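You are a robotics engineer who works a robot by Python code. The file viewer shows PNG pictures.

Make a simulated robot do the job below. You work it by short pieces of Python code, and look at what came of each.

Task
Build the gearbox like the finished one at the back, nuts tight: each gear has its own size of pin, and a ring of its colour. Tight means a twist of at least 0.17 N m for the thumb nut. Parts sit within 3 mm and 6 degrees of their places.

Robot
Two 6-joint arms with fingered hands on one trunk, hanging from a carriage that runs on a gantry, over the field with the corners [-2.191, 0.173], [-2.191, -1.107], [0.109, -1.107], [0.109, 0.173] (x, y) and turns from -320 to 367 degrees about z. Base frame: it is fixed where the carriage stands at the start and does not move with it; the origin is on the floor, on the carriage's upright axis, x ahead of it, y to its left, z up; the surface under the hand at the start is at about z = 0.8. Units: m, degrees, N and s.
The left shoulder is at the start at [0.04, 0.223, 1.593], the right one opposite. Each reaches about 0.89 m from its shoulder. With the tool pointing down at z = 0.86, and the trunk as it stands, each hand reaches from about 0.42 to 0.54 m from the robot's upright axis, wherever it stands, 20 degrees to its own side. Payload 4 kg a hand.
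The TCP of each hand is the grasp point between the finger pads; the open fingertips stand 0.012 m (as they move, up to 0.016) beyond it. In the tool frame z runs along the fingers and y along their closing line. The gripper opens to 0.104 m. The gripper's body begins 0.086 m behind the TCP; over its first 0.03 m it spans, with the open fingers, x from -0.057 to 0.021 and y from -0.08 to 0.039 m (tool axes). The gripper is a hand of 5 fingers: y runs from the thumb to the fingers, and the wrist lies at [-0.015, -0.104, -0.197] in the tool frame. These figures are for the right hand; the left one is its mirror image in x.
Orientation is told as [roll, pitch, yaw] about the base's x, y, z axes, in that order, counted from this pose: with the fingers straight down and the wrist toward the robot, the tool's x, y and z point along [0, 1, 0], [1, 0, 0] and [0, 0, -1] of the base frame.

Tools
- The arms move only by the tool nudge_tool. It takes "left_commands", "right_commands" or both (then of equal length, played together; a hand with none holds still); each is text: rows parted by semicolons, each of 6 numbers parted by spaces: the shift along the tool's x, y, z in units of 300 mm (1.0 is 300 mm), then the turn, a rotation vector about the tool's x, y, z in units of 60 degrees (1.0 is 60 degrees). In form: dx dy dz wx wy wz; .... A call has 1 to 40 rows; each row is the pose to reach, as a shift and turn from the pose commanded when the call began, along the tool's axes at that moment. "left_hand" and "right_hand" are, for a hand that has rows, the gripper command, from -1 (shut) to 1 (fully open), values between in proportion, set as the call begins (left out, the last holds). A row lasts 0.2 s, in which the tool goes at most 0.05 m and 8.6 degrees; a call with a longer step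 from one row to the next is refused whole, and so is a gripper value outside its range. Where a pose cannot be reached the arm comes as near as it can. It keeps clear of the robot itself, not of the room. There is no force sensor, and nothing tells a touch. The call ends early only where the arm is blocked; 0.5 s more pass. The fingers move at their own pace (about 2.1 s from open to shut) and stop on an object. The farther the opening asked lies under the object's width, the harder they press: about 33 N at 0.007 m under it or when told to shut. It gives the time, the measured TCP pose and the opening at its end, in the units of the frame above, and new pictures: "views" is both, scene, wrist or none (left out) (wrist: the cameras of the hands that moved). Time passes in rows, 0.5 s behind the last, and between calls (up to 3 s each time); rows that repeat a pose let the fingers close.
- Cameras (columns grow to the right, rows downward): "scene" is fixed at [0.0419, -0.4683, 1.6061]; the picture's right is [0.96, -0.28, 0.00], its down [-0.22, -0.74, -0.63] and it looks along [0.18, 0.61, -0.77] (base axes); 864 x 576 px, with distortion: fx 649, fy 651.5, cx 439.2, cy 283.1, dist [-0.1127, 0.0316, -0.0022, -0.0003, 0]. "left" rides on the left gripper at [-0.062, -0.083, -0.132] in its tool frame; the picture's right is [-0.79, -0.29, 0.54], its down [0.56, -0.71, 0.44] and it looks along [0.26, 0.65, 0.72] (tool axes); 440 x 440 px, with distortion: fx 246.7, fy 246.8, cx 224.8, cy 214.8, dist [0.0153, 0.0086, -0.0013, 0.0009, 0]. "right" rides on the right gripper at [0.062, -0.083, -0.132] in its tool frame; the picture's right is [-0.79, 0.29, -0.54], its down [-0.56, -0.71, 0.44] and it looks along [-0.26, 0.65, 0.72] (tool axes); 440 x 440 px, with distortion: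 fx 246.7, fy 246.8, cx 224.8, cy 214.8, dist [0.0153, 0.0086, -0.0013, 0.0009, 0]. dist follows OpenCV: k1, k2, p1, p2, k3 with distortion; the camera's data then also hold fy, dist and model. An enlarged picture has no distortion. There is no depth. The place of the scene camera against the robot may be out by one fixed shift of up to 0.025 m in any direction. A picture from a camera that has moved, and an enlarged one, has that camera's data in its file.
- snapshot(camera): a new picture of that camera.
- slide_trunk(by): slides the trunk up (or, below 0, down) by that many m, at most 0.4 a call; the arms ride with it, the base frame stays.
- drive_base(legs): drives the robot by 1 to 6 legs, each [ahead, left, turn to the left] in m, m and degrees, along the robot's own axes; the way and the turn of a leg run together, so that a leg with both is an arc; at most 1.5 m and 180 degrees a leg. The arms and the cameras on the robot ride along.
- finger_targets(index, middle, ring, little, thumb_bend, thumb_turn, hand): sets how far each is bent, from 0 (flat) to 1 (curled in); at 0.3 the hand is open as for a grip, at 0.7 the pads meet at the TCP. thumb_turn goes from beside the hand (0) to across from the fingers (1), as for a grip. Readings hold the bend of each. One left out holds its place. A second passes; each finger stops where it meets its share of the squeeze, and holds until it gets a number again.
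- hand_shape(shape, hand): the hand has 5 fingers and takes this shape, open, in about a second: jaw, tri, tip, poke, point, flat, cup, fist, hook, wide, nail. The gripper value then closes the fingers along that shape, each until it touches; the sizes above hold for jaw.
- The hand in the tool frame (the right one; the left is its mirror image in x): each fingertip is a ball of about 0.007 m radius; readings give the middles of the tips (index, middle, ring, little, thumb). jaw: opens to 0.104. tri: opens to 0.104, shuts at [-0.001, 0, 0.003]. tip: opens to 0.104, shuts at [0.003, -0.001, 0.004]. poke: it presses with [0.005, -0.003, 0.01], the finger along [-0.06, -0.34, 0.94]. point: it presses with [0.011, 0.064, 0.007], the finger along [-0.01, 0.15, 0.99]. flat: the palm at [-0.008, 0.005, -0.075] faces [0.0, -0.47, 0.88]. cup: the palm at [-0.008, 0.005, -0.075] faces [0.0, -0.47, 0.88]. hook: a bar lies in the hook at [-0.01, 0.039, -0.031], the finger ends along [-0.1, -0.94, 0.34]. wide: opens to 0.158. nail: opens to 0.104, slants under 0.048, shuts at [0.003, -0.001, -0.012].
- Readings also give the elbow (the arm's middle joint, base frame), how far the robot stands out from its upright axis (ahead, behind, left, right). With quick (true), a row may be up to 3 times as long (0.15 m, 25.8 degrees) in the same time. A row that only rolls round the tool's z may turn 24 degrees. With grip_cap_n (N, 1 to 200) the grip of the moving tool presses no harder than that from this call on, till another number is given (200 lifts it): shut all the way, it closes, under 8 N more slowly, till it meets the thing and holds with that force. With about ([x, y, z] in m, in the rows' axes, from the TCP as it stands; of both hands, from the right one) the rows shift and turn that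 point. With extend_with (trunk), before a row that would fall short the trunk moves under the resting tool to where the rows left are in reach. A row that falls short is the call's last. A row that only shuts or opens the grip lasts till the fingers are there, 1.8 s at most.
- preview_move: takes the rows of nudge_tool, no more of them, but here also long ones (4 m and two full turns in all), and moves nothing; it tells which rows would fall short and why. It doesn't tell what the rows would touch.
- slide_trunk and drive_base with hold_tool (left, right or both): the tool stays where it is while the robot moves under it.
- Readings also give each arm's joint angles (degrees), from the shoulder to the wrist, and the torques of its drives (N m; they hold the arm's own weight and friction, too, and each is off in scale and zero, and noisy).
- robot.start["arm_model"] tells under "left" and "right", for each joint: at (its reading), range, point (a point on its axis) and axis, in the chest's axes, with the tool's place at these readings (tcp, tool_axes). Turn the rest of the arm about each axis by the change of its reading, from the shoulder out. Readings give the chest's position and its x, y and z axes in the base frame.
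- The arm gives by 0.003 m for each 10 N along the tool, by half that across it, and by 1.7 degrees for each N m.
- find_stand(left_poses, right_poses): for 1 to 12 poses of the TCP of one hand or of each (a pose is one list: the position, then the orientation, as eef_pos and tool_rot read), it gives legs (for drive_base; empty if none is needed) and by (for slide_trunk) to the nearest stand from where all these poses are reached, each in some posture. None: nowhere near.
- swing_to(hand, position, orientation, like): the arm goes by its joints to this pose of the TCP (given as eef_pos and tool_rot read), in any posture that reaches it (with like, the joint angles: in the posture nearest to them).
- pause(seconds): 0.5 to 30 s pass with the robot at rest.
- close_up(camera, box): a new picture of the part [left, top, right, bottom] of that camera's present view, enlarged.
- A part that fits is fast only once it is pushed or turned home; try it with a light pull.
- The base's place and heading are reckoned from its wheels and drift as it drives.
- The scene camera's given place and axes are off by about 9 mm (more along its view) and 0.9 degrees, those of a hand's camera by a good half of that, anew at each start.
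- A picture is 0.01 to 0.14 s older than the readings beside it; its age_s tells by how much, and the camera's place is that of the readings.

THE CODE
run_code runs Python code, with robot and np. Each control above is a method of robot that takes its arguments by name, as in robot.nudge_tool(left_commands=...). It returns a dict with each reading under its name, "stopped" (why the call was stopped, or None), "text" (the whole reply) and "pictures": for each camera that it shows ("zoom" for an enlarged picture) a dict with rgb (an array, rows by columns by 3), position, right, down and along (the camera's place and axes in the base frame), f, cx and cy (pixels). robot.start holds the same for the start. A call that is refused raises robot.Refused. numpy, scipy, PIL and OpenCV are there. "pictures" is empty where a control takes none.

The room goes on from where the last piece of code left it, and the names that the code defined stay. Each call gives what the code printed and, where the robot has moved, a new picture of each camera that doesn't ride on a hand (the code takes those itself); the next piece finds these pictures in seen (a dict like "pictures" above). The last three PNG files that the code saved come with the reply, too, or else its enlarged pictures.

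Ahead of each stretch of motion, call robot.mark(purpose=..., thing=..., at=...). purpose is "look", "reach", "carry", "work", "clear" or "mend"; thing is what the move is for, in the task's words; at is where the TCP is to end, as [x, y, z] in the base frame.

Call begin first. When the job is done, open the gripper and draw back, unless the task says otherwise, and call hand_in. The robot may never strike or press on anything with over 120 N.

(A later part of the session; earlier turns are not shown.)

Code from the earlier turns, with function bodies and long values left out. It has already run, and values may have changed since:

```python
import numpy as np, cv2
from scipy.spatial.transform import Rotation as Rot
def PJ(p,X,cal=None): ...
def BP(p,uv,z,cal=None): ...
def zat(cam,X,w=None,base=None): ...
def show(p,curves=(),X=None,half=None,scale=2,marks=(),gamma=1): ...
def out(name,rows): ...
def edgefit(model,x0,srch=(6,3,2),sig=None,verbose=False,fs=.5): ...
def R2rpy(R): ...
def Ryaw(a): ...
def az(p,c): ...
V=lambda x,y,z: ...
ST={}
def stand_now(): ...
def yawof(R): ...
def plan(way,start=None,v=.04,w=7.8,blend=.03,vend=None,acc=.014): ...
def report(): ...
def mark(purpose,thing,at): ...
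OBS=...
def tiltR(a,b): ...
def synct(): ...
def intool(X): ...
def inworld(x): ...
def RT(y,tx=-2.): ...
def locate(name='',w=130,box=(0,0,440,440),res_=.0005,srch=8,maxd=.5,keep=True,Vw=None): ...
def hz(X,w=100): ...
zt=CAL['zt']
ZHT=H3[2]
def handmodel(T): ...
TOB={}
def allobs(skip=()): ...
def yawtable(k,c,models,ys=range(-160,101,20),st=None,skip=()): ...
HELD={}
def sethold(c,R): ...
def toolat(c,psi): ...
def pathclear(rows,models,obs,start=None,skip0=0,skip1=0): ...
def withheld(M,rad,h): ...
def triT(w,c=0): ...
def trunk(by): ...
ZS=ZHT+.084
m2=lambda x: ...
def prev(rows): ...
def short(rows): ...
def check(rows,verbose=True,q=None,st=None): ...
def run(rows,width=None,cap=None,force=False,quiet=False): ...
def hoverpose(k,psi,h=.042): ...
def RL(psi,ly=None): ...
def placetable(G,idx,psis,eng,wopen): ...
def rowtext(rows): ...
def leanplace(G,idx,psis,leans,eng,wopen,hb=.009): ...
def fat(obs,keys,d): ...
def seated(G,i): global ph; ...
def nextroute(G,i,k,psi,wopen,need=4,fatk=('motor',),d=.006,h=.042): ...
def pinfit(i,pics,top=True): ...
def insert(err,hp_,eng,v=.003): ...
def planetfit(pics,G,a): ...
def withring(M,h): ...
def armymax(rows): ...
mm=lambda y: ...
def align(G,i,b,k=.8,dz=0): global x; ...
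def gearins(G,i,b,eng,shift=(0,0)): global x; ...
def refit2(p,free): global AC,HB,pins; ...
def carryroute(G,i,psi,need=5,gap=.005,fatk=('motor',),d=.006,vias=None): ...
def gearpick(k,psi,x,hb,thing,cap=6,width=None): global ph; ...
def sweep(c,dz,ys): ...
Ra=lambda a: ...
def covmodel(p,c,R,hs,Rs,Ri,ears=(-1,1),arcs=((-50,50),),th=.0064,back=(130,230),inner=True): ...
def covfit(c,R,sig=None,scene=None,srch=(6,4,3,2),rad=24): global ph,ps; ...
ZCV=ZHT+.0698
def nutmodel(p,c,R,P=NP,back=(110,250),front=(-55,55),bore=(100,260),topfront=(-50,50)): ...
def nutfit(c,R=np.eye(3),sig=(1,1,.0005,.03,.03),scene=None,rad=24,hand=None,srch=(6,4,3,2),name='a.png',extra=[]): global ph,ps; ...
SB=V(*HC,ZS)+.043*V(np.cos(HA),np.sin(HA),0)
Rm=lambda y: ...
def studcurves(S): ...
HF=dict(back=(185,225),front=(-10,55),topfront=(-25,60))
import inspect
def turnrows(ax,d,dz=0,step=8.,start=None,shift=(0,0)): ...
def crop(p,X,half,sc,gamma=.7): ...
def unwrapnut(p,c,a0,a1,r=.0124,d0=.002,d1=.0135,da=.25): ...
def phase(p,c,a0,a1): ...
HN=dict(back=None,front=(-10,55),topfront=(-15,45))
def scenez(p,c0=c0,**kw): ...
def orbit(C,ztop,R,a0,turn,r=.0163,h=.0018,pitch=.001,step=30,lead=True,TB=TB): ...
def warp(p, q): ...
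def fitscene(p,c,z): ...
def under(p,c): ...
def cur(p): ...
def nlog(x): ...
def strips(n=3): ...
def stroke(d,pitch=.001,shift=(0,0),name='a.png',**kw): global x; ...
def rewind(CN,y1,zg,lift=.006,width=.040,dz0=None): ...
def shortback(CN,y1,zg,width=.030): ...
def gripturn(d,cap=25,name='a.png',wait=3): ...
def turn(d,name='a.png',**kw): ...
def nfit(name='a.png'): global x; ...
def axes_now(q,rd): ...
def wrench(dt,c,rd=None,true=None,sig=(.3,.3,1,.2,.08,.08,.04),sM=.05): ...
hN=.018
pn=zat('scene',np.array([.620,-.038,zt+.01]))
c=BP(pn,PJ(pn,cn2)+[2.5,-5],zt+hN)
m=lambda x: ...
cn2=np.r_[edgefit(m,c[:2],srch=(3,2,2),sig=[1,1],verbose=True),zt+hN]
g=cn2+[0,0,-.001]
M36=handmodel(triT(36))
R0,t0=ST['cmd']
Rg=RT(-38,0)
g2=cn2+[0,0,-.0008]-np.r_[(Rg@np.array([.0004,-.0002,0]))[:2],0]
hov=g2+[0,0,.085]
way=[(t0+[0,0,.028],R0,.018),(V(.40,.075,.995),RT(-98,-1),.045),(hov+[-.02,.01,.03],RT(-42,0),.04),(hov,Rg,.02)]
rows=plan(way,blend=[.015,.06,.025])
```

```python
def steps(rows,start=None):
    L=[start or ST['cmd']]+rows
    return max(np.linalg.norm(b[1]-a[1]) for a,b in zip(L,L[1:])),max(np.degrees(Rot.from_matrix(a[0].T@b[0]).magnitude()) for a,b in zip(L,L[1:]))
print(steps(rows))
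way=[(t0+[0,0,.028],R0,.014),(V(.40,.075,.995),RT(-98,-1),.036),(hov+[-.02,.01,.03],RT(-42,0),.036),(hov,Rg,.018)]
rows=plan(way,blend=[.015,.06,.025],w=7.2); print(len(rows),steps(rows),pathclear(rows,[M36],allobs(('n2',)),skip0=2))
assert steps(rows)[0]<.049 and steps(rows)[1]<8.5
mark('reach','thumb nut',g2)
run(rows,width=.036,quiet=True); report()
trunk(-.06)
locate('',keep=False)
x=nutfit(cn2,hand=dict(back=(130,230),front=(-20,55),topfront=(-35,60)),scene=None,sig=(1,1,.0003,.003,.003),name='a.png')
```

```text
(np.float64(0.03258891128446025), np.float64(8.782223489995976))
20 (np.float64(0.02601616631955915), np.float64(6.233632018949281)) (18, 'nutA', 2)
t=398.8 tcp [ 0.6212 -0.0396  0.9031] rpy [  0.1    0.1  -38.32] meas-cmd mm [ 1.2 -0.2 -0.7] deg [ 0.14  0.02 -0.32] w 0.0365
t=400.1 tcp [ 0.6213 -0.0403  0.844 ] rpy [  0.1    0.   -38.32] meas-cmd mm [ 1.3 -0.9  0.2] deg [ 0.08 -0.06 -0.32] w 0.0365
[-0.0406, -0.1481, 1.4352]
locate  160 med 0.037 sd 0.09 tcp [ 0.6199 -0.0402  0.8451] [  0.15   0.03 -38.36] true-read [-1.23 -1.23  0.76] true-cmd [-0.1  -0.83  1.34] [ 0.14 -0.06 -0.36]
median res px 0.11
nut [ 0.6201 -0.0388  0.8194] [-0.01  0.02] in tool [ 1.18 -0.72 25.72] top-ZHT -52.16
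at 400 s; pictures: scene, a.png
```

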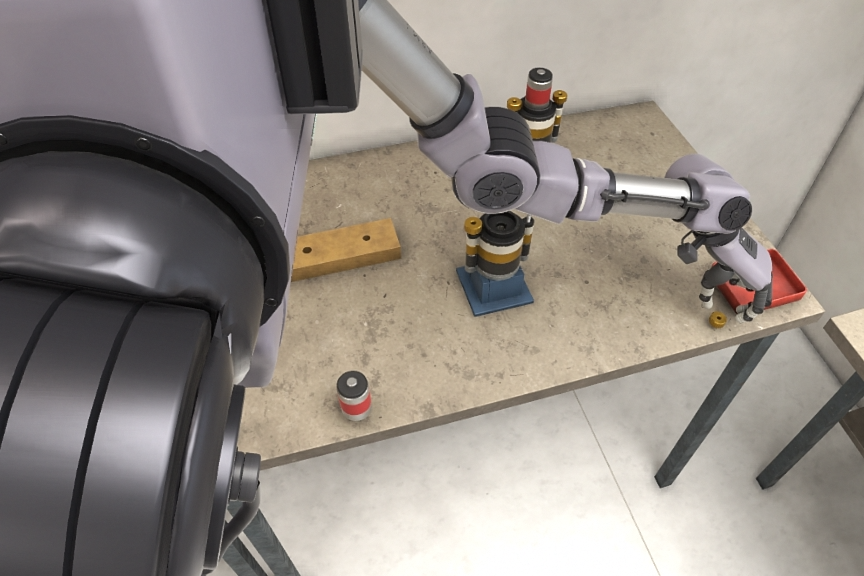

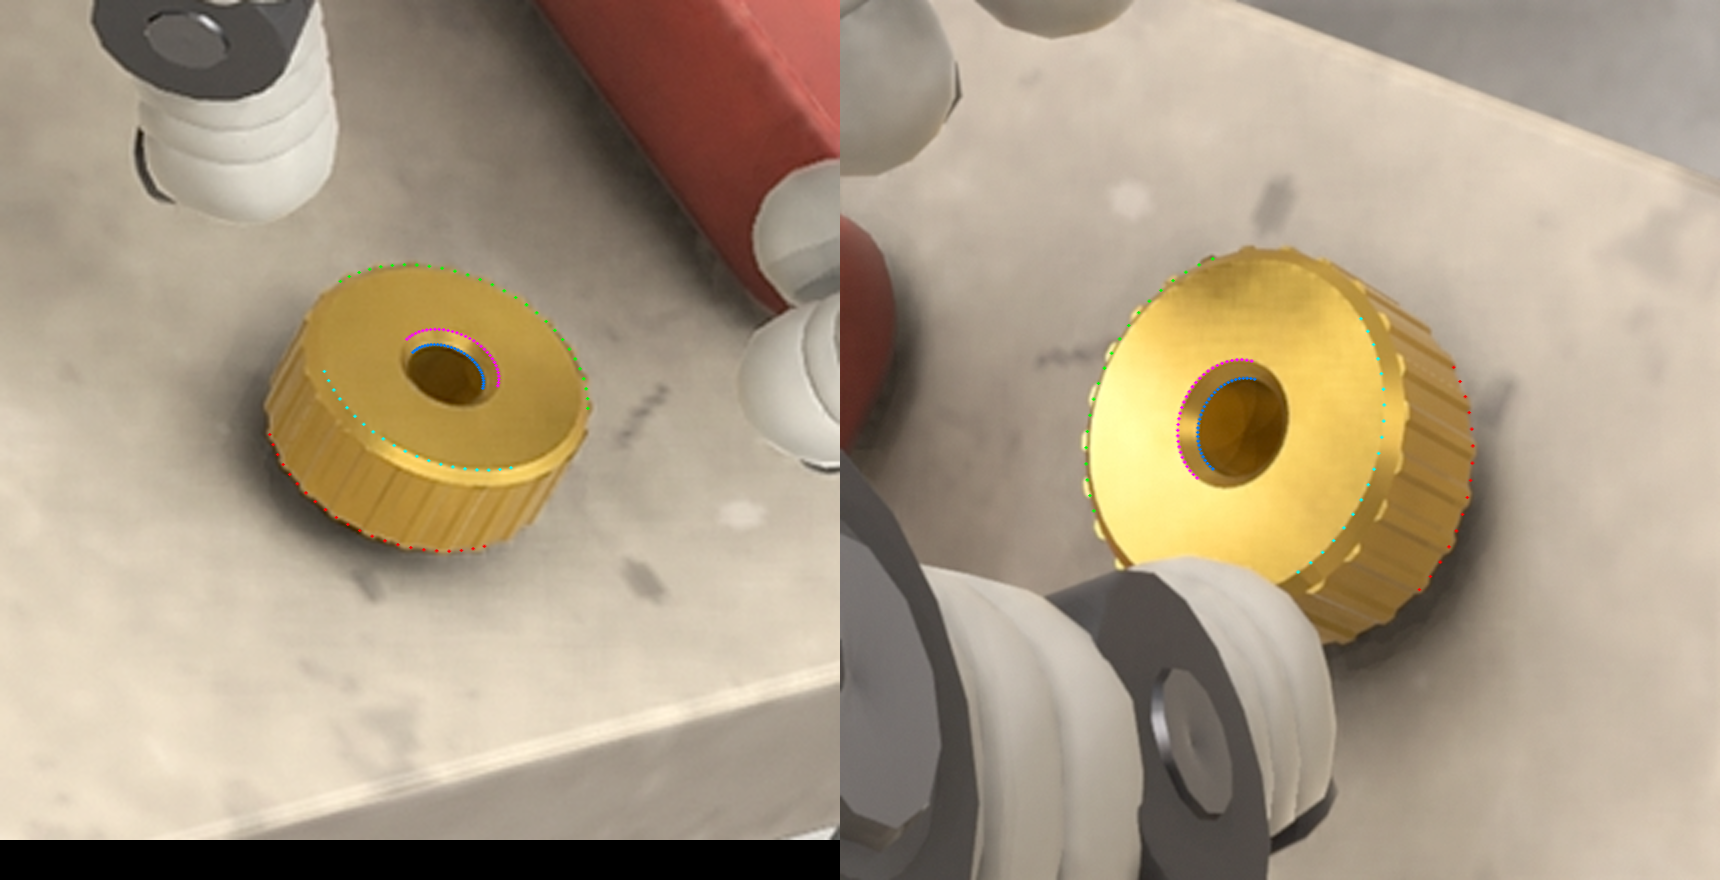

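```python
cn2=x[:3].copy(); synct(); R0,t0=ST['cmd']; g2=cn2+[0,0,-.0007]-np.r_[(Rg@np.array([.0004,-.0002,0]))[:2],0]
rows=[(Rg,t0+(g2-t0)*[min(1,2*u),min(1,2*u),u]) for u in (.2,.48,.72,.9,1)]
mark('reach','thumb nut',g2); run(rows,quiet=True); report()
locate('',keep=False); x=nutfit(cn2,hand=HF,sig=(1,1,.0003,.003,.003),name='a.png'); print(ST['rd']['left_fingertips'])
```

```text
t=401.5 tcp [ 0.6194 -0.0387  0.8169] rpy [  0.     0.1  -37.92] meas-cmd mm [-0.6  0.6 -1.8] deg [0.06 0.08 0.08] w 0.0365
locate  120 med 0.038 sd 0.09 tcp [ 0.6195 -0.0385  0.8182] [  0.1    0.05 -37.86] true-read [-0.93 -1.81  1.69] true-cmd [-0.51  0.68 -0.5 ] [ 0.11 -0.02  0.14]
median res px 0.12
nut [ 0.6202 -0.0387  0.8194] [ 0.   -0.02] in tool [ 0.25  0.63 -1.17] top-ZHT -52.19
[[-0.0078, 0.0248, 0.0031], [0.0107, 0.0245, 0.0039], [0.0264, -0.0069, -0.0556], [0.0419, -0.0091, -0.0614], [0.0, -0.0255, 0.0031]]
at 402 s; pictures: scene, a.png
```

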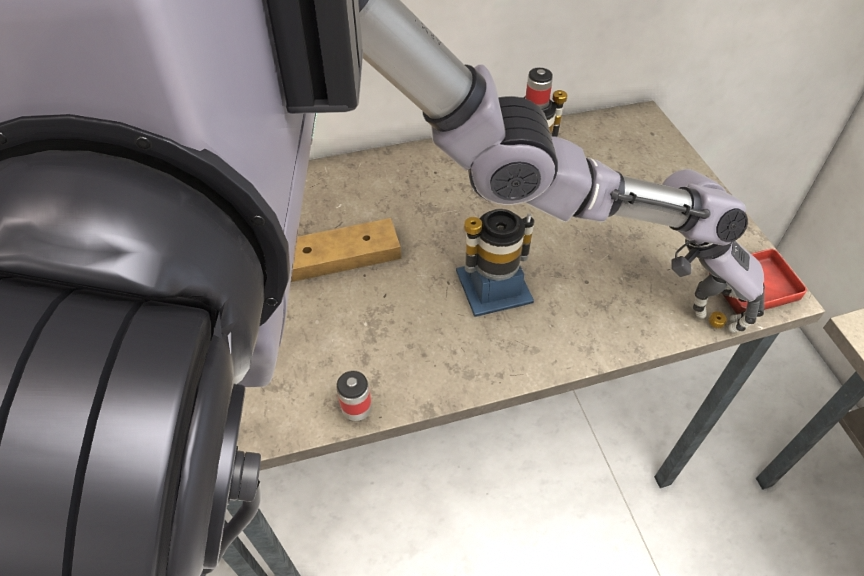

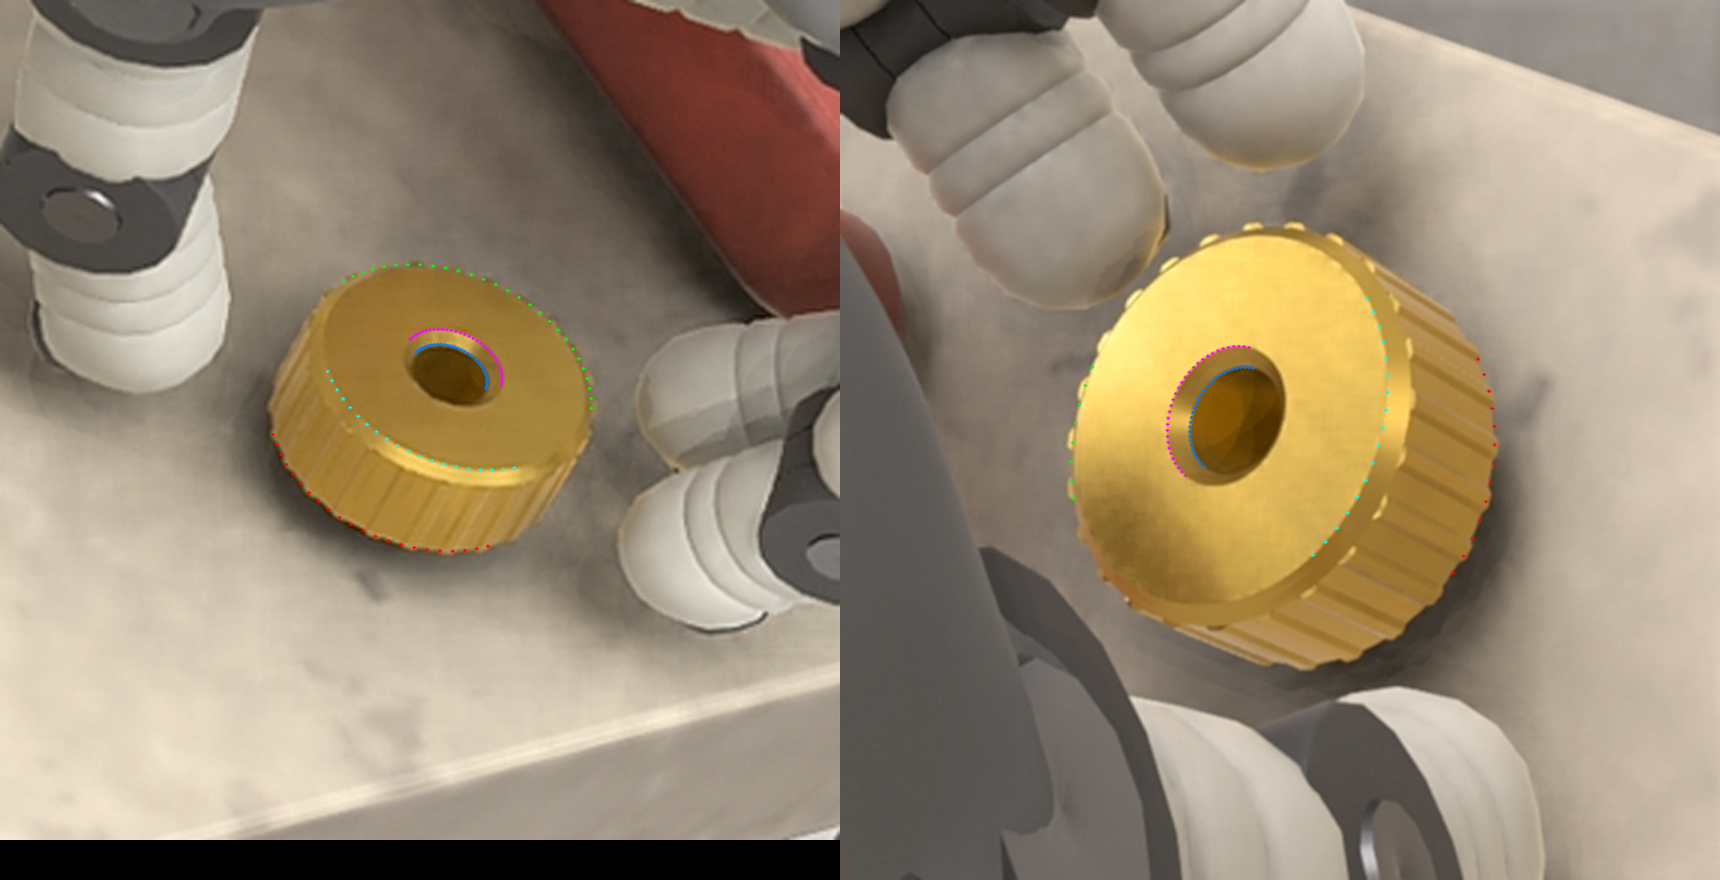

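```python
R,t=ST['cmd']; p=t+R@np.array([-.0001,.0007,0])
run([(R,p)]*4,width=0,cap=10,quiet=True); report()
locate('',keep=False); x=nutfit(cn2,hand=HF,scene=dict(back=(150,200),front=(-25,35),topfront=(-25,35)),name='a.png'); print(ST['rd']['left_fingertips'])
```

```text
t=403.4 tcp [ 0.6211 -0.0393  0.817 ] rpy [  0.     0.2  -37.92] meas-cmd mm [ 0.6  0.5 -1.7] deg [0.12 0.16 0.08] w 0.0189
locate  122 med 0.043 sd 0.10 tcp [ 0.6203 -0.0399  0.8181] [  0.09   0.09 -37.86] true-read [-0.64 -1.84  0.97] true-cmd [-0.22 -0.24 -0.65] [0.13 0.02 0.14]
median res px 0.12
nut [ 0.6202 -0.0381  0.8195] [0.4  1.32] in tool [ 1.44 -1.2  -1.42] top-ZHT -52.10
[[-0.0073, 0.0146, 0.004], [0.0105, 0.0155, 0.003], [0.0252, -0.0065, -0.0604], [0.0423, -0.0096, -0.0661], [-0.0003, -0.0184, 0.0026]]
at 403 s; pictures: scene, a.png
```

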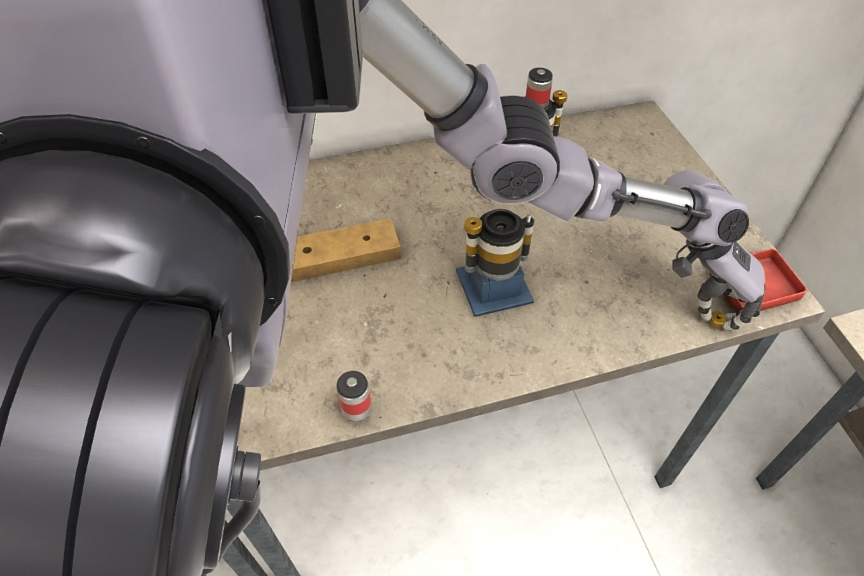

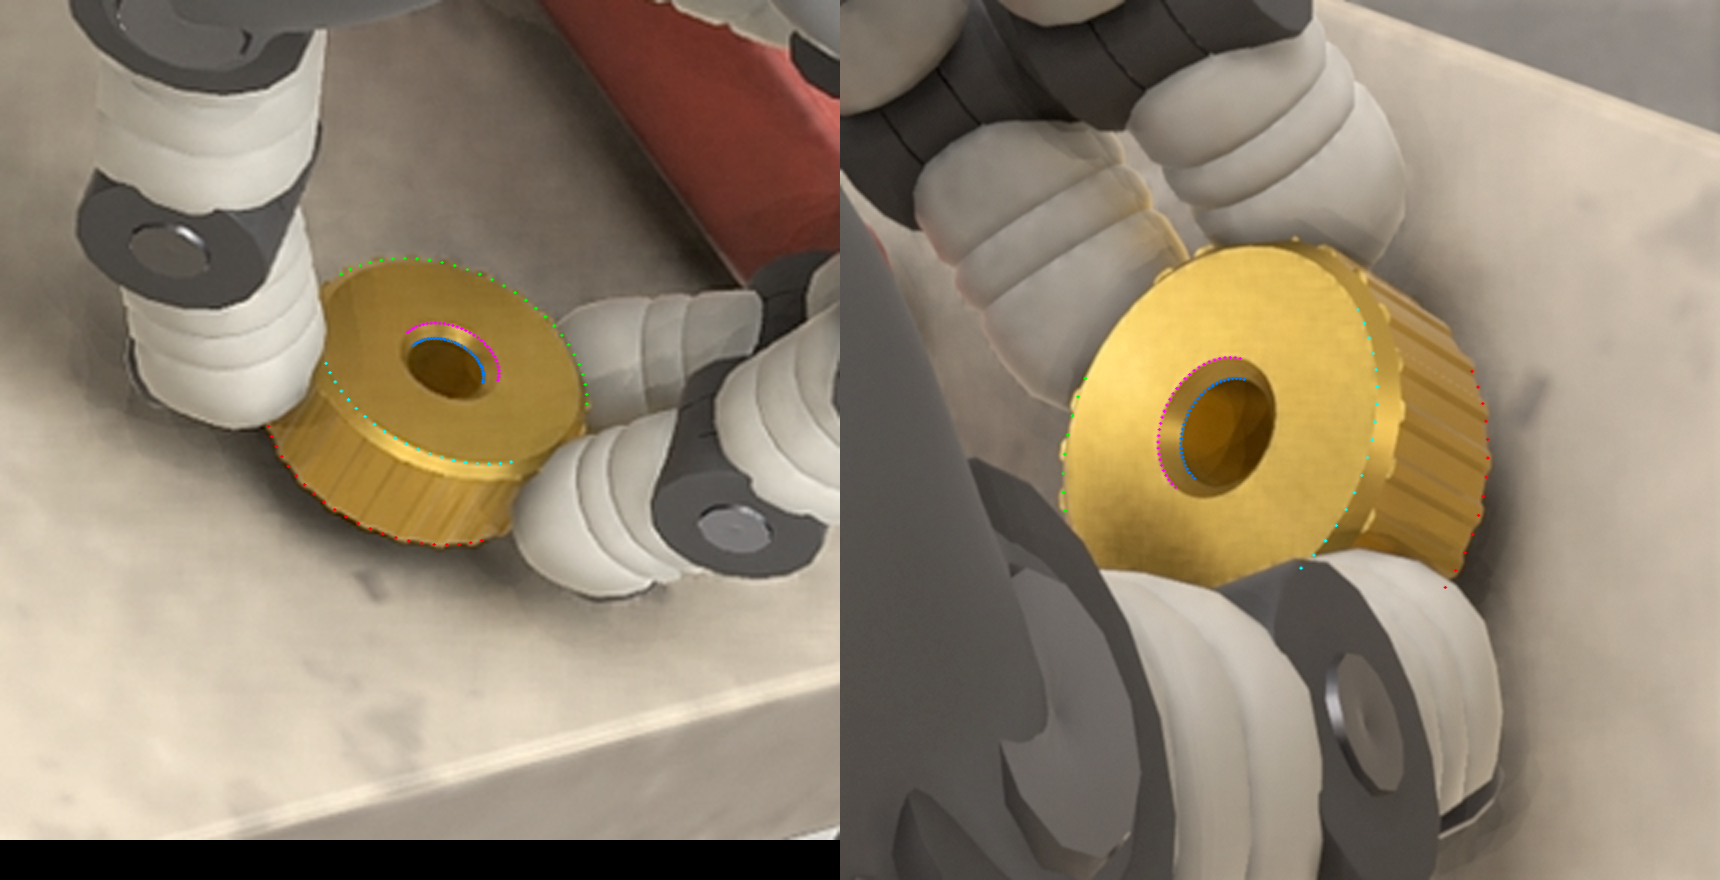

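```python
sethold(x[:3],tiltR(x[3],x[4])); TOB.pop('n2',None)
mark('carry','thumb nut',np.r_[SB[:2],.963])
trunk(.06); locate('',keep=False)
cw,Rw=inworld(HELD['c']),ST['true'][0]@HELD['R']
x=nutfit(cw,Rw,hand=HF,scene=dict(back=(150,200),front=(-25,35),topfront=(-25,35)),name='a.png'); sethold(x[:3],tiltR(x[3],x[4])); print(HELD)
synct(); R0,t0=ST['cmd']; pg,RgB=toolat(np.r_[SB[:2],ZS+.018+.004],104); print(pg,R2rpy(RgB))
Mh=withheld(handmodel(triT(18)),.0125,.018)
way=[(V(.575,-.015,.975),RT(-15,0),.036),(V(.44,.085,1.015),RT(60,0),.036),(pg+[0,0,.022],RgB,.03),(pg,RgB,.006)]
rows=plan(way,blend=[.05,.05,.01],w=7.4); print(len(rows),steps(rows),pathclear(rows,[Mh],allobs(('studB',)))); check(rows,True); print(prev(rows))
```

```text
t=404.7 tcp [ 0.6198 -0.0392  0.8767] rpy [  0.     0.2  -37.92] meas-cmd mm [-0.7  0.6 -2. ] deg [0.12 0.16 0.08] w 0.0185
[-0.0408, -0.1476, 1.4958]
locate  210 med 0.045 sd 0.09 tcp [ 0.62   -0.0396  0.8776] [  0.09   0.1  -37.86] true-read [-0.31 -1.35  0.58] true-cmd [-0.55  0.12 -1.1 ] [0.13 0.03 0.14]
median res px 0.13
nut [ 0.6197 -0.0374  0.8791] [-1.99  0.89] in tool [ 1.62 -1.53 -1.5 ] top-ZHT 7.55
{'c': array([ 0.0016, -0.0015, -0.0015]), 'R': array([[ 0.6135,  0.7888,  0.0384],
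       [ 0.7896, -0.6136, -0.0109],
       [ 0.015 ,  0.037 , -0.9992]])}
[0.3519 0.1328 0.976 ] [  2.202    0.6245 104.012 ]
27 (np.float64(0.030853917799742836), np.float64(6.596009161806839)) (9, 'socket', 26)
rows 27 margin 1 sv 0.065 err 0.0000 maxdq 12 elbow zmin 1.15 ymax 0.06 [  -4.   -0.   98.  -33. -111.  110.] clear (0.12, 'wrist-studB')
   shoulder min -5.2
every row is in reach
left fingertips at the last pose, as now bent (base frame): [[0.356, 0.148, 0.972], [0.339, 0.145, 0.972], [0.33, 0.123, 1.042], [0.315, 0.118, 1.047], [0.357, 0.115, 0.972]]
at 405 s; pictures: scene, a.png
```

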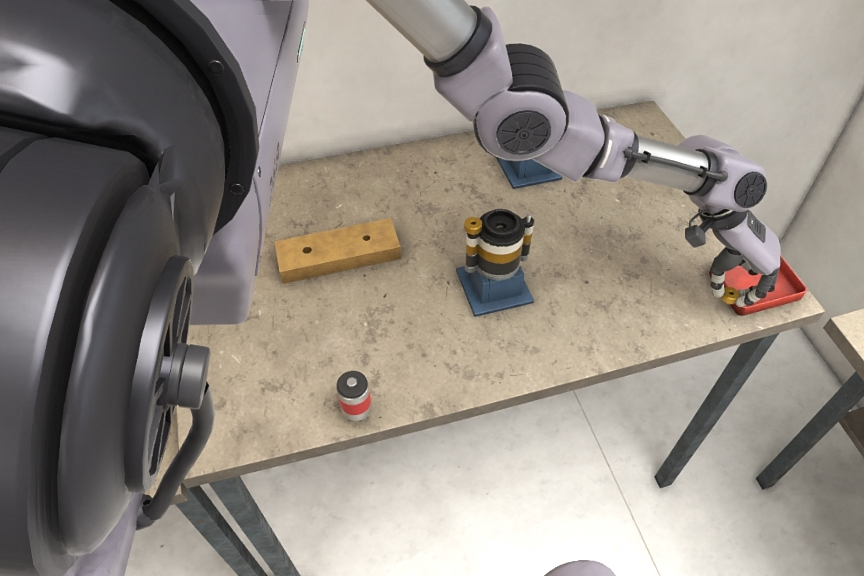

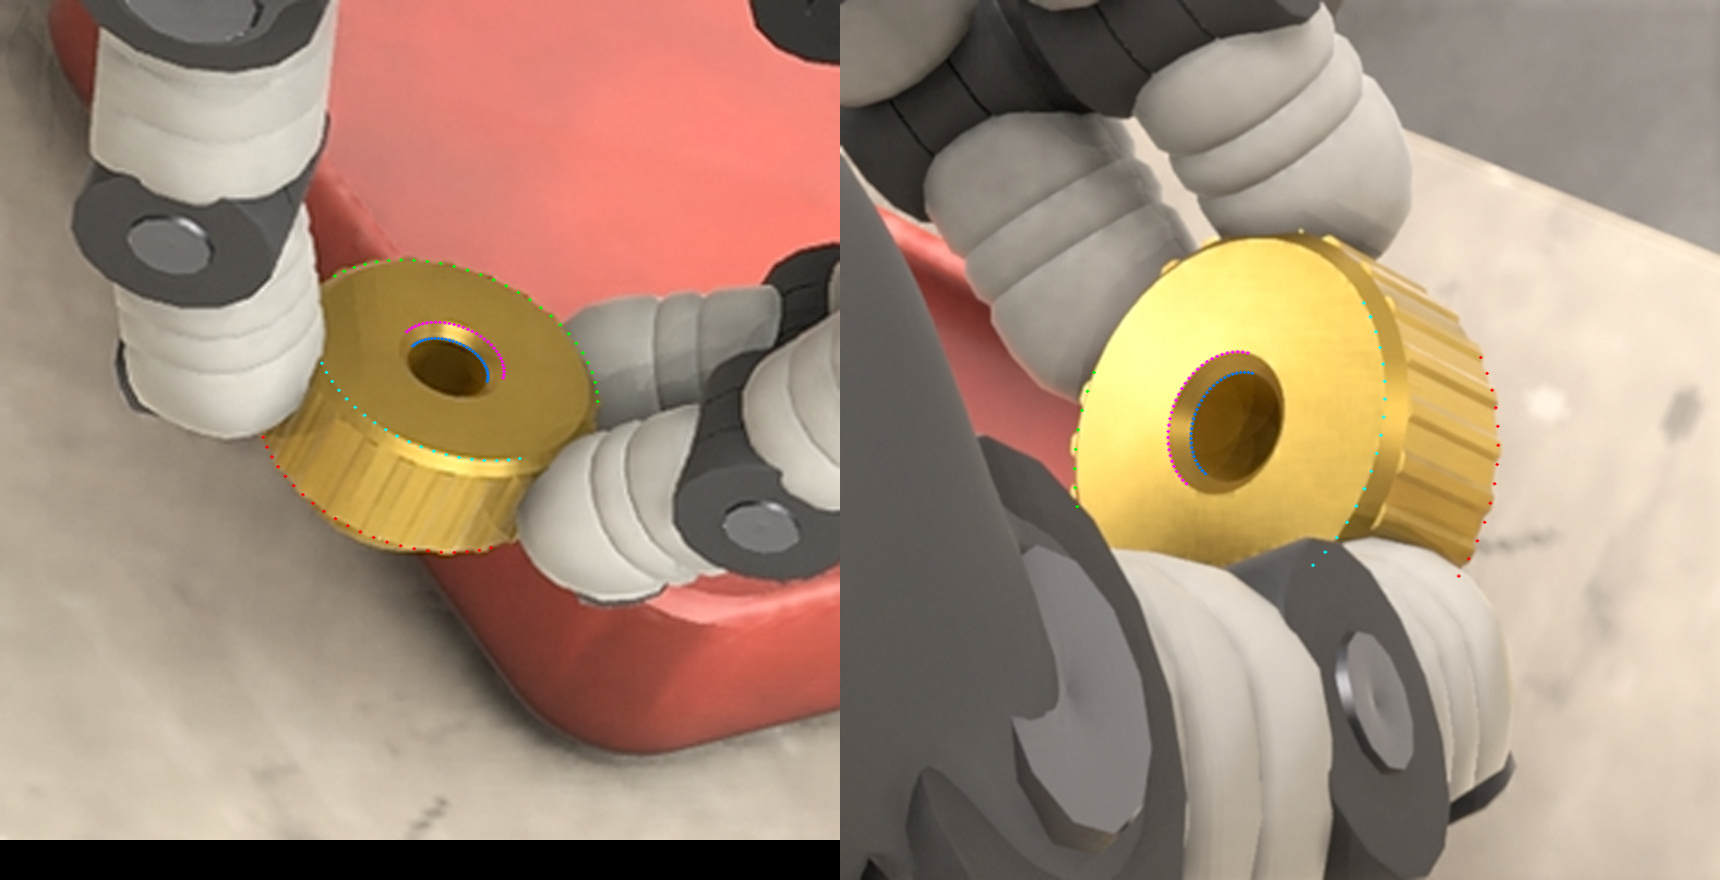

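```python
pg,RgB=toolat(np.r_[SB[:2],ZS+.018+.004],98)
way=[(V(.575,-.015,.975),RT(-15,0),.04),(V(.44,.085,1.008),RT(55,0),.04),(pg+[0,0,.018],RgB,.03),(pg,RgB,.006)]
rows=plan(way,blend=[.05,.05,.01],w=7.6); print(len(rows),steps(rows),pathclear(rows,[Mh],allobs(()),skip1=2))
run(rows); locate('',keep=False)
cw,Rw=inworld(HELD['c']),ST['true'][0]@HELD['R']
x=nutfit(cw,Rw,hand=HF,name='a.png',extra=studcurves(SB) if False else []); sethold(x[:3],tiltR(x[3],x[4]))
Rn=tiltR(x[3],x[4]); print('bottom-SB',(x[:3]-Rn[:,2]*.018-SB)*1e3); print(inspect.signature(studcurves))
```

```text
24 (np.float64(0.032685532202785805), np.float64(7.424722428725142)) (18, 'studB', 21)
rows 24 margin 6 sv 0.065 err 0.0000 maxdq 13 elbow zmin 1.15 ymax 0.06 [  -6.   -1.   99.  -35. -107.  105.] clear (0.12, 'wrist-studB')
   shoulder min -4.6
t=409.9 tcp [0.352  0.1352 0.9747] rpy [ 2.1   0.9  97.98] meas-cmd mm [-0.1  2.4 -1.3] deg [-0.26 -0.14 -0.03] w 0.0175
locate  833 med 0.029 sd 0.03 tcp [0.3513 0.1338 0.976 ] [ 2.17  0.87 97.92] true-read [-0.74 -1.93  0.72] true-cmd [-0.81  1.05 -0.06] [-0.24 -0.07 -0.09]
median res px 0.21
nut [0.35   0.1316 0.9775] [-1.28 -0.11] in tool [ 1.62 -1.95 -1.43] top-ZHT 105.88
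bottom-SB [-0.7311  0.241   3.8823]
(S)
at 410 s; pictures: scene, a.png
```

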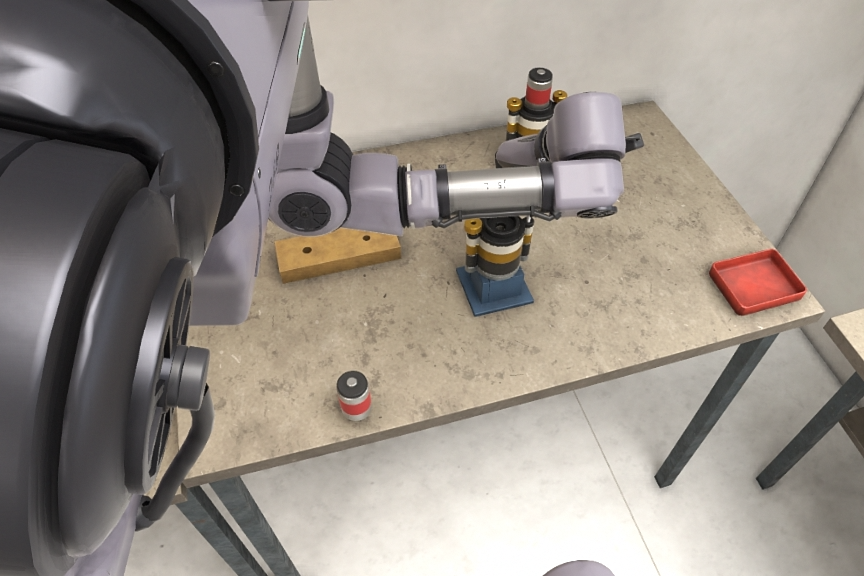

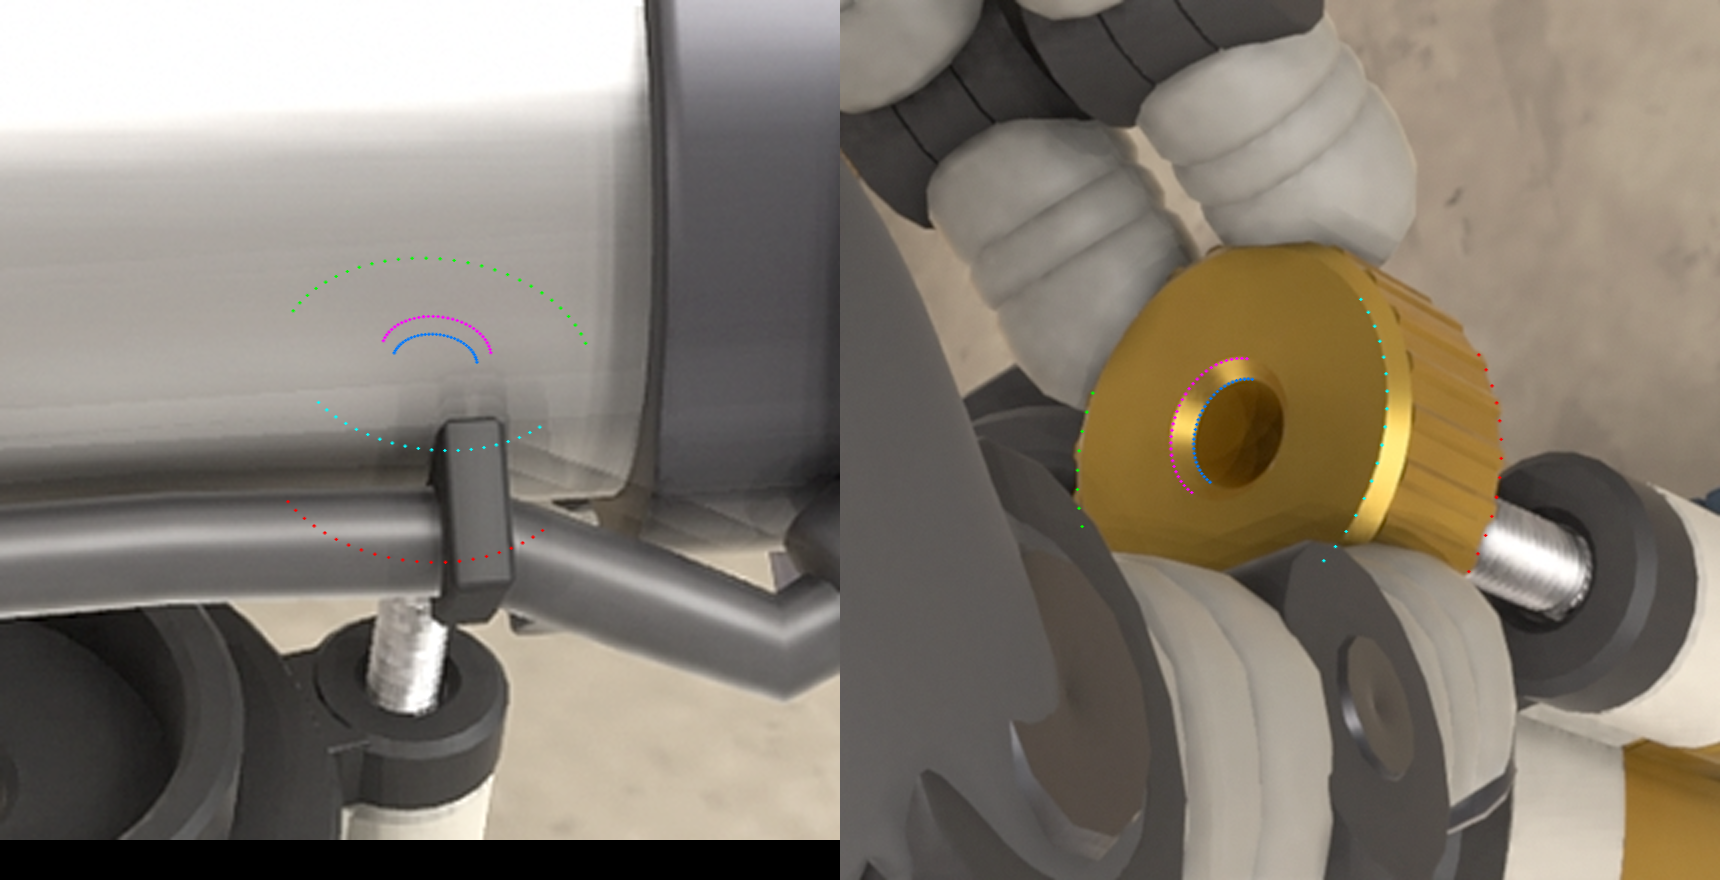

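```python
def studl(p,S,z0,z1,r=.003):
    a=np.radians(az(p,S)+90); d=np.array([np.cos(a),np.sin(a),0])*r
    return [np.linspace(np.r_[S[:2],z0]+s*d,np.r_[S[:2],z1]+s*d,14) for s in (-1,1)]
pH=hz(SB-[0,0,.008],50); pS=zat('scene',SB-[0,0,.008])
m=lambda x:[(pH,q) for q in studl(pH,x,ZCV+.003,ZCV+.0095)]+[(pS,q) for q in studl(pS,x,ZCV+.003,ZCV+.009)]
sB=edgefit(m,SB[:2].copy(),srch=(4,3),sig=[1,1],verbose=True); print(sB,(sB-SB[:2])*1e3)
out('a.png',[[show(pS,[q for p,q in m(sB) if p is pS],SB-[0,0,.008],55,8,gamma=.7),show(pH,[q for p,q in m(sB) if p is pH],scale=2,gamma=.7)]])
```

```text
median res px 0.17
[0.3509 0.1305] [ 0.1422 -0.4808]
at 410 s; pictures: a.png
```

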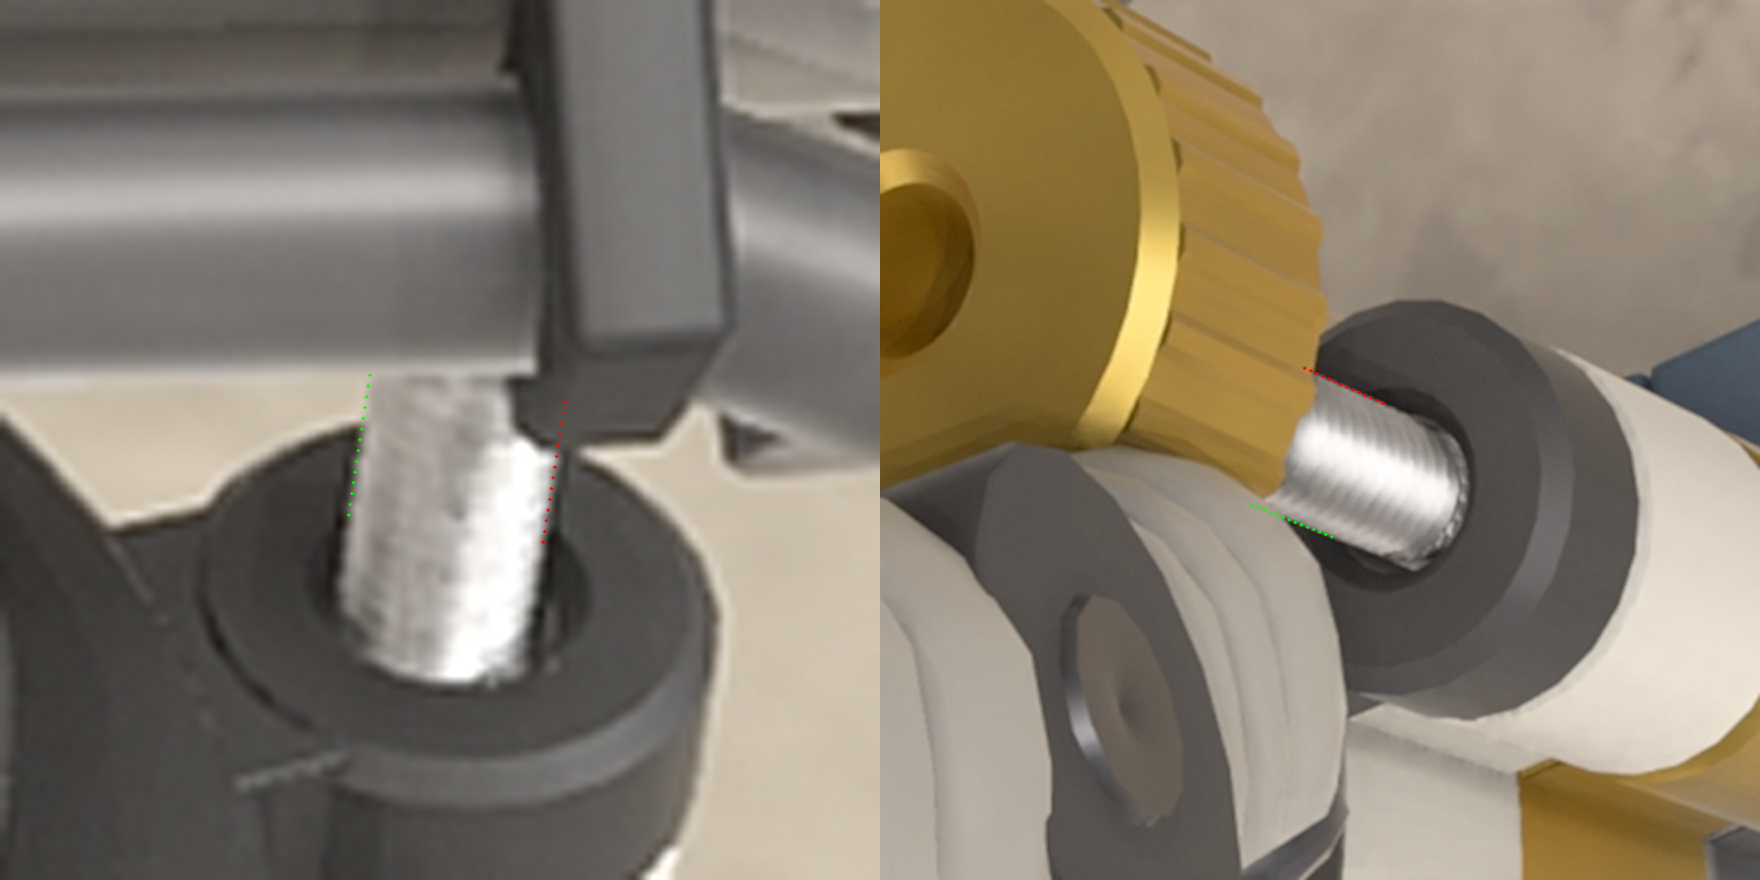

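```python
CB=np.array([.3508,.1307]); synct(); R0,t0=ST['cmd']
p1,R1=toolat(np.r_[CB,ZS+.018+.002],98)
rows=[(R1,p1+[0,0,.0005]),(R1,p1-[0,0,.0005]),(R1,p1-[0,0,.002]),(R1,p1-[0,0,.004]),(R1,p1-[0,0,.006])]
mark('carry','thumb nut',rows[-1][1]); run(rows,quiet=True); report(); locate('',keep=False)
cw,Rw=inworld(HELD['c']),ST['true'][0]@HELD['R']
x=nutfit(cw,Rw,hand=HF,name='a.png'); Rn=tiltR(x[3],x[4]); print('bottom-CB',(x[:3]-Rn[:,2]*.018-np.r_[CB,ZS])*1e3,ST['rd']['left_joint torques'])
```

```text
t=411.3 tcp [0.3525 0.1334 0.9662] rpy [ 2.2  -0.1  97.98] meas-cmd mm [ 0.4  0.5 -1.9] deg [-0.33  0.05 -0.01] w 0.0175
locate  826 med 0.028 sd 0.03 tcp [0.3519 0.1327 0.9682] [ 2.2  -0.24 97.87] true-read [-1.53 -1.2  -1.23] true-cmd [-0.17 -0.14  0.07] [-0.19  0.07 -0.12]
median res px 0.20
nut [0.3506 0.1306 0.9696] [-0.23  0.1 ] in tool [ 1.65 -1.92 -1.36] top-ZHT 98.01
bottom-CB [-0.2473 -0.17   -3.9852] [5.68, 1.67, -0.43, 5.64, -1.66, -0.15, -0.04]
at 411 s; pictures: scene, a.png
```

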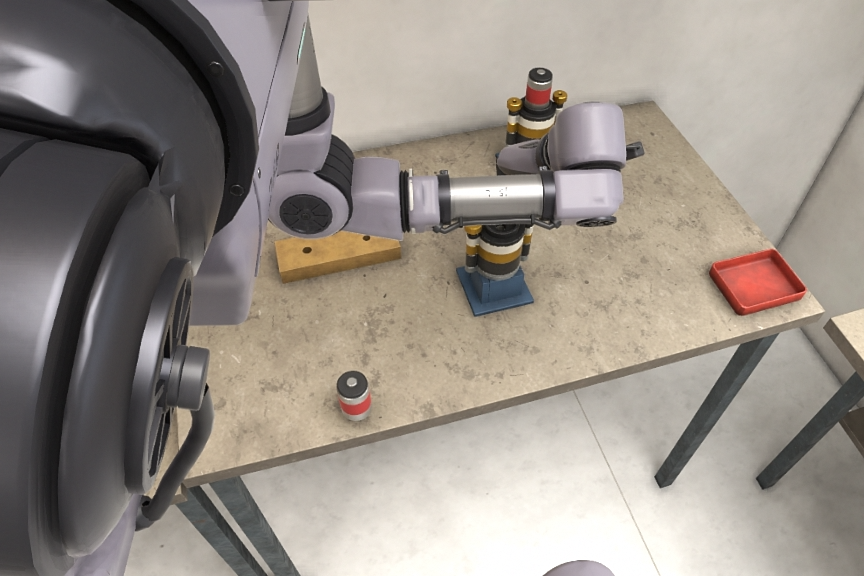

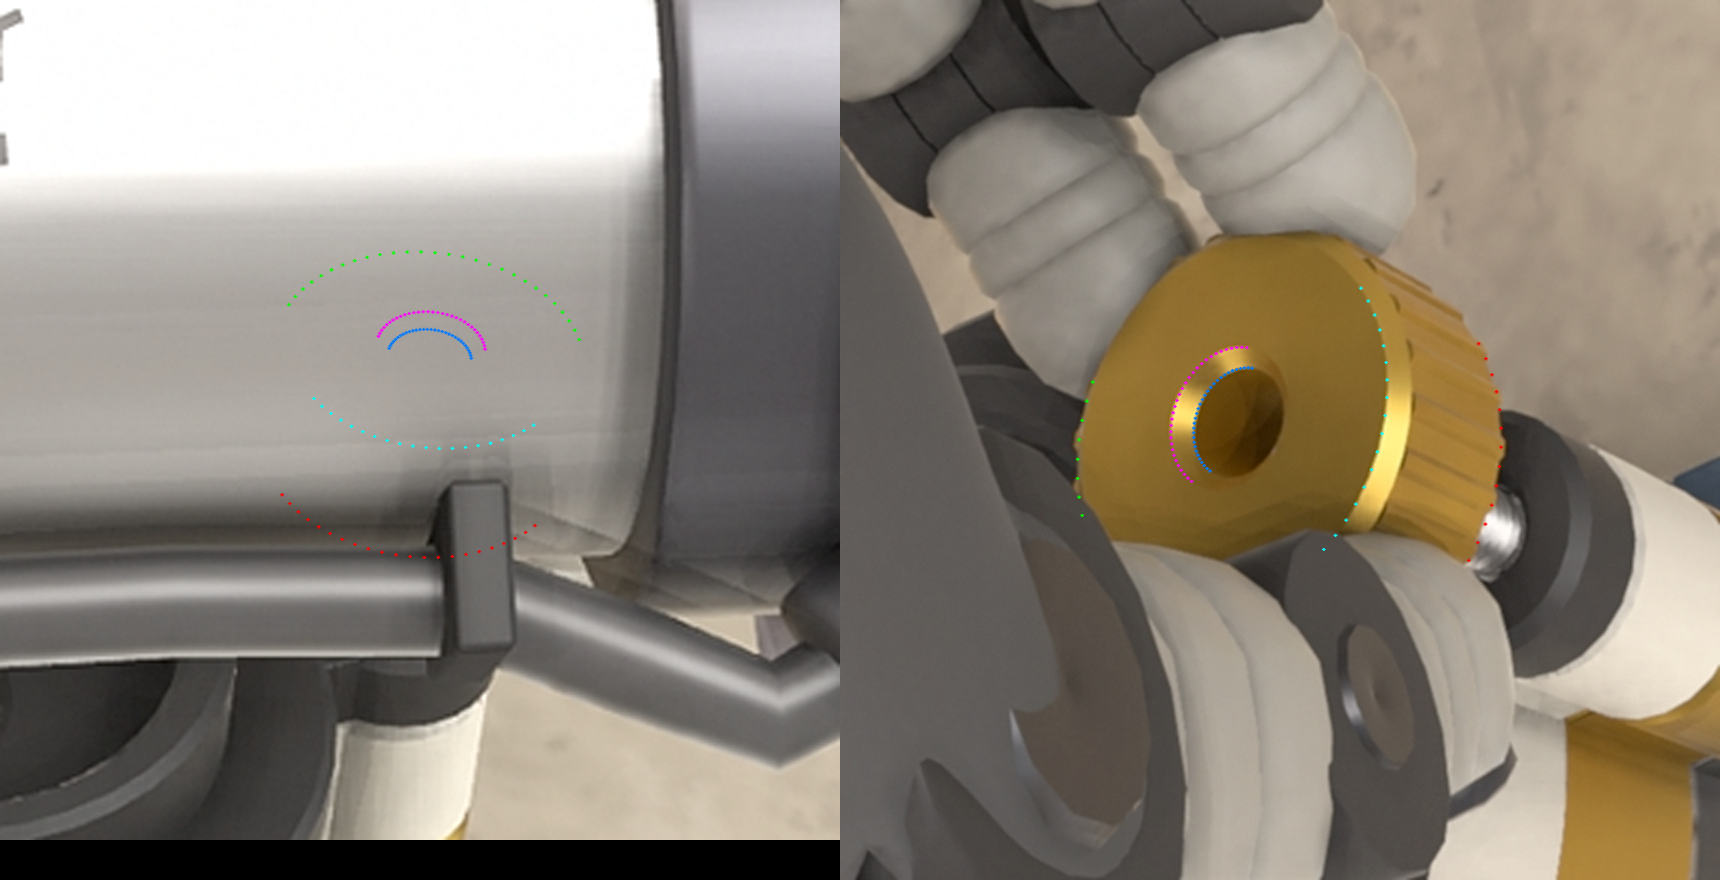

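```python
sethold(x[:3],Rn); R,t=ST['cmd']; dzz=x[2]-(ZHT+.0920)+.0009
rows=[(R,t-[0,0,dzz*u]) for u in (.3,.6,.85,1)]
mark('carry','thumb nut',rows[-1][1]); run(rows,quiet=True); locate('',keep=False)
x=nutfit(inworld(HELD['c']),hand=HF,name=None); nlog(x); print(ST['rd']['left_joint torques'])
R,t=ST['cmd']; cT=intool(x[:3]); axp=t+R@cT; y0=yawof(R); tilt=Ryaw(y0).T@R; rv=Rot.from_matrix(tilt).as_rotvec()
n=14; w=np.ones(n); w[[0,-1]]=.5; s=np.cumsum(w)/w.sum(); rows=[]
for u in s:
    Rr=Ryaw(y0-97.5*u)@Rot.from_rotvec(rv*(1-np.clip((u-.4)/.5,0,1))).as_matrix(); rows.append((Rr,axp-Rr@cT))
print(steps(rows)); mark('work','thumb nut',rows[-1][1]); run(rows,quiet=True); report(); locate('',keep=False)
x=nutfit(x[:3],hand=HN,name='a.png',rad=10); nlog(x); strips(2)
```

```text
locate  836 med 0.027 sd 0.02 tcp [0.3522 0.1327 0.9624] [ 2.19 -0.26 97.9 ] true-read [-0.24 -1.87 -0.28] true-cmd [ 0.15 -0.13  1.17] [-0.17  0.06 -0.09]
median res px 0.16
nut [0.3509 0.1305 0.9641] [-0.23 -0.16] in tool [ 1.69 -2.01 -1.62] top-ZHT 92.46
yaw 97.9 world phase [4.15 0.29 5.21 1.1 ] tip r [17.9 18.  16.5] ang [122.  61. -97.] below top [6.2 4.7 4.2] tau [-1.27, -0.13, -0.07]
[5.22, 1.45, -0.39, 4.96, -1.27, -0.13, -0.07]
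(np.float64(0.00035137598668725476), np.float64(7.508418629759855))
t=415.5 tcp [0.3529 0.1276 0.9596] rpy [0.1  0.2  0.88] meas-cmd mm [ 0.1 -1.4 -1.7] deg [0.1  0.2  0.39] w 0.0174
locate  889 med 0.029 sd 0.04 tcp [0.3529 0.1281 0.9602] [0.32 0.2  0.77] true-read [-0.4  -0.96  0.05] true-cmd [ 0.11 -0.9  -1.1 ] [0.32 0.21 0.28]
median res px 0.12
nut [0.351  0.1308 0.9639] [-0.27  0.21] in tool [ 2.79 -1.88 -3.73] top-ZHT 92.31
yaw 0.8 world phase [ 0.75 10.75  4.28  1.83] tip r [14.  14.9 13.4] ang [ 129.   62. -103.] below top [5.8 6.  5.2] tau [-1.72, 0.87, -0.11]
at 415 s; pictures: scene, a.png, b.png
```

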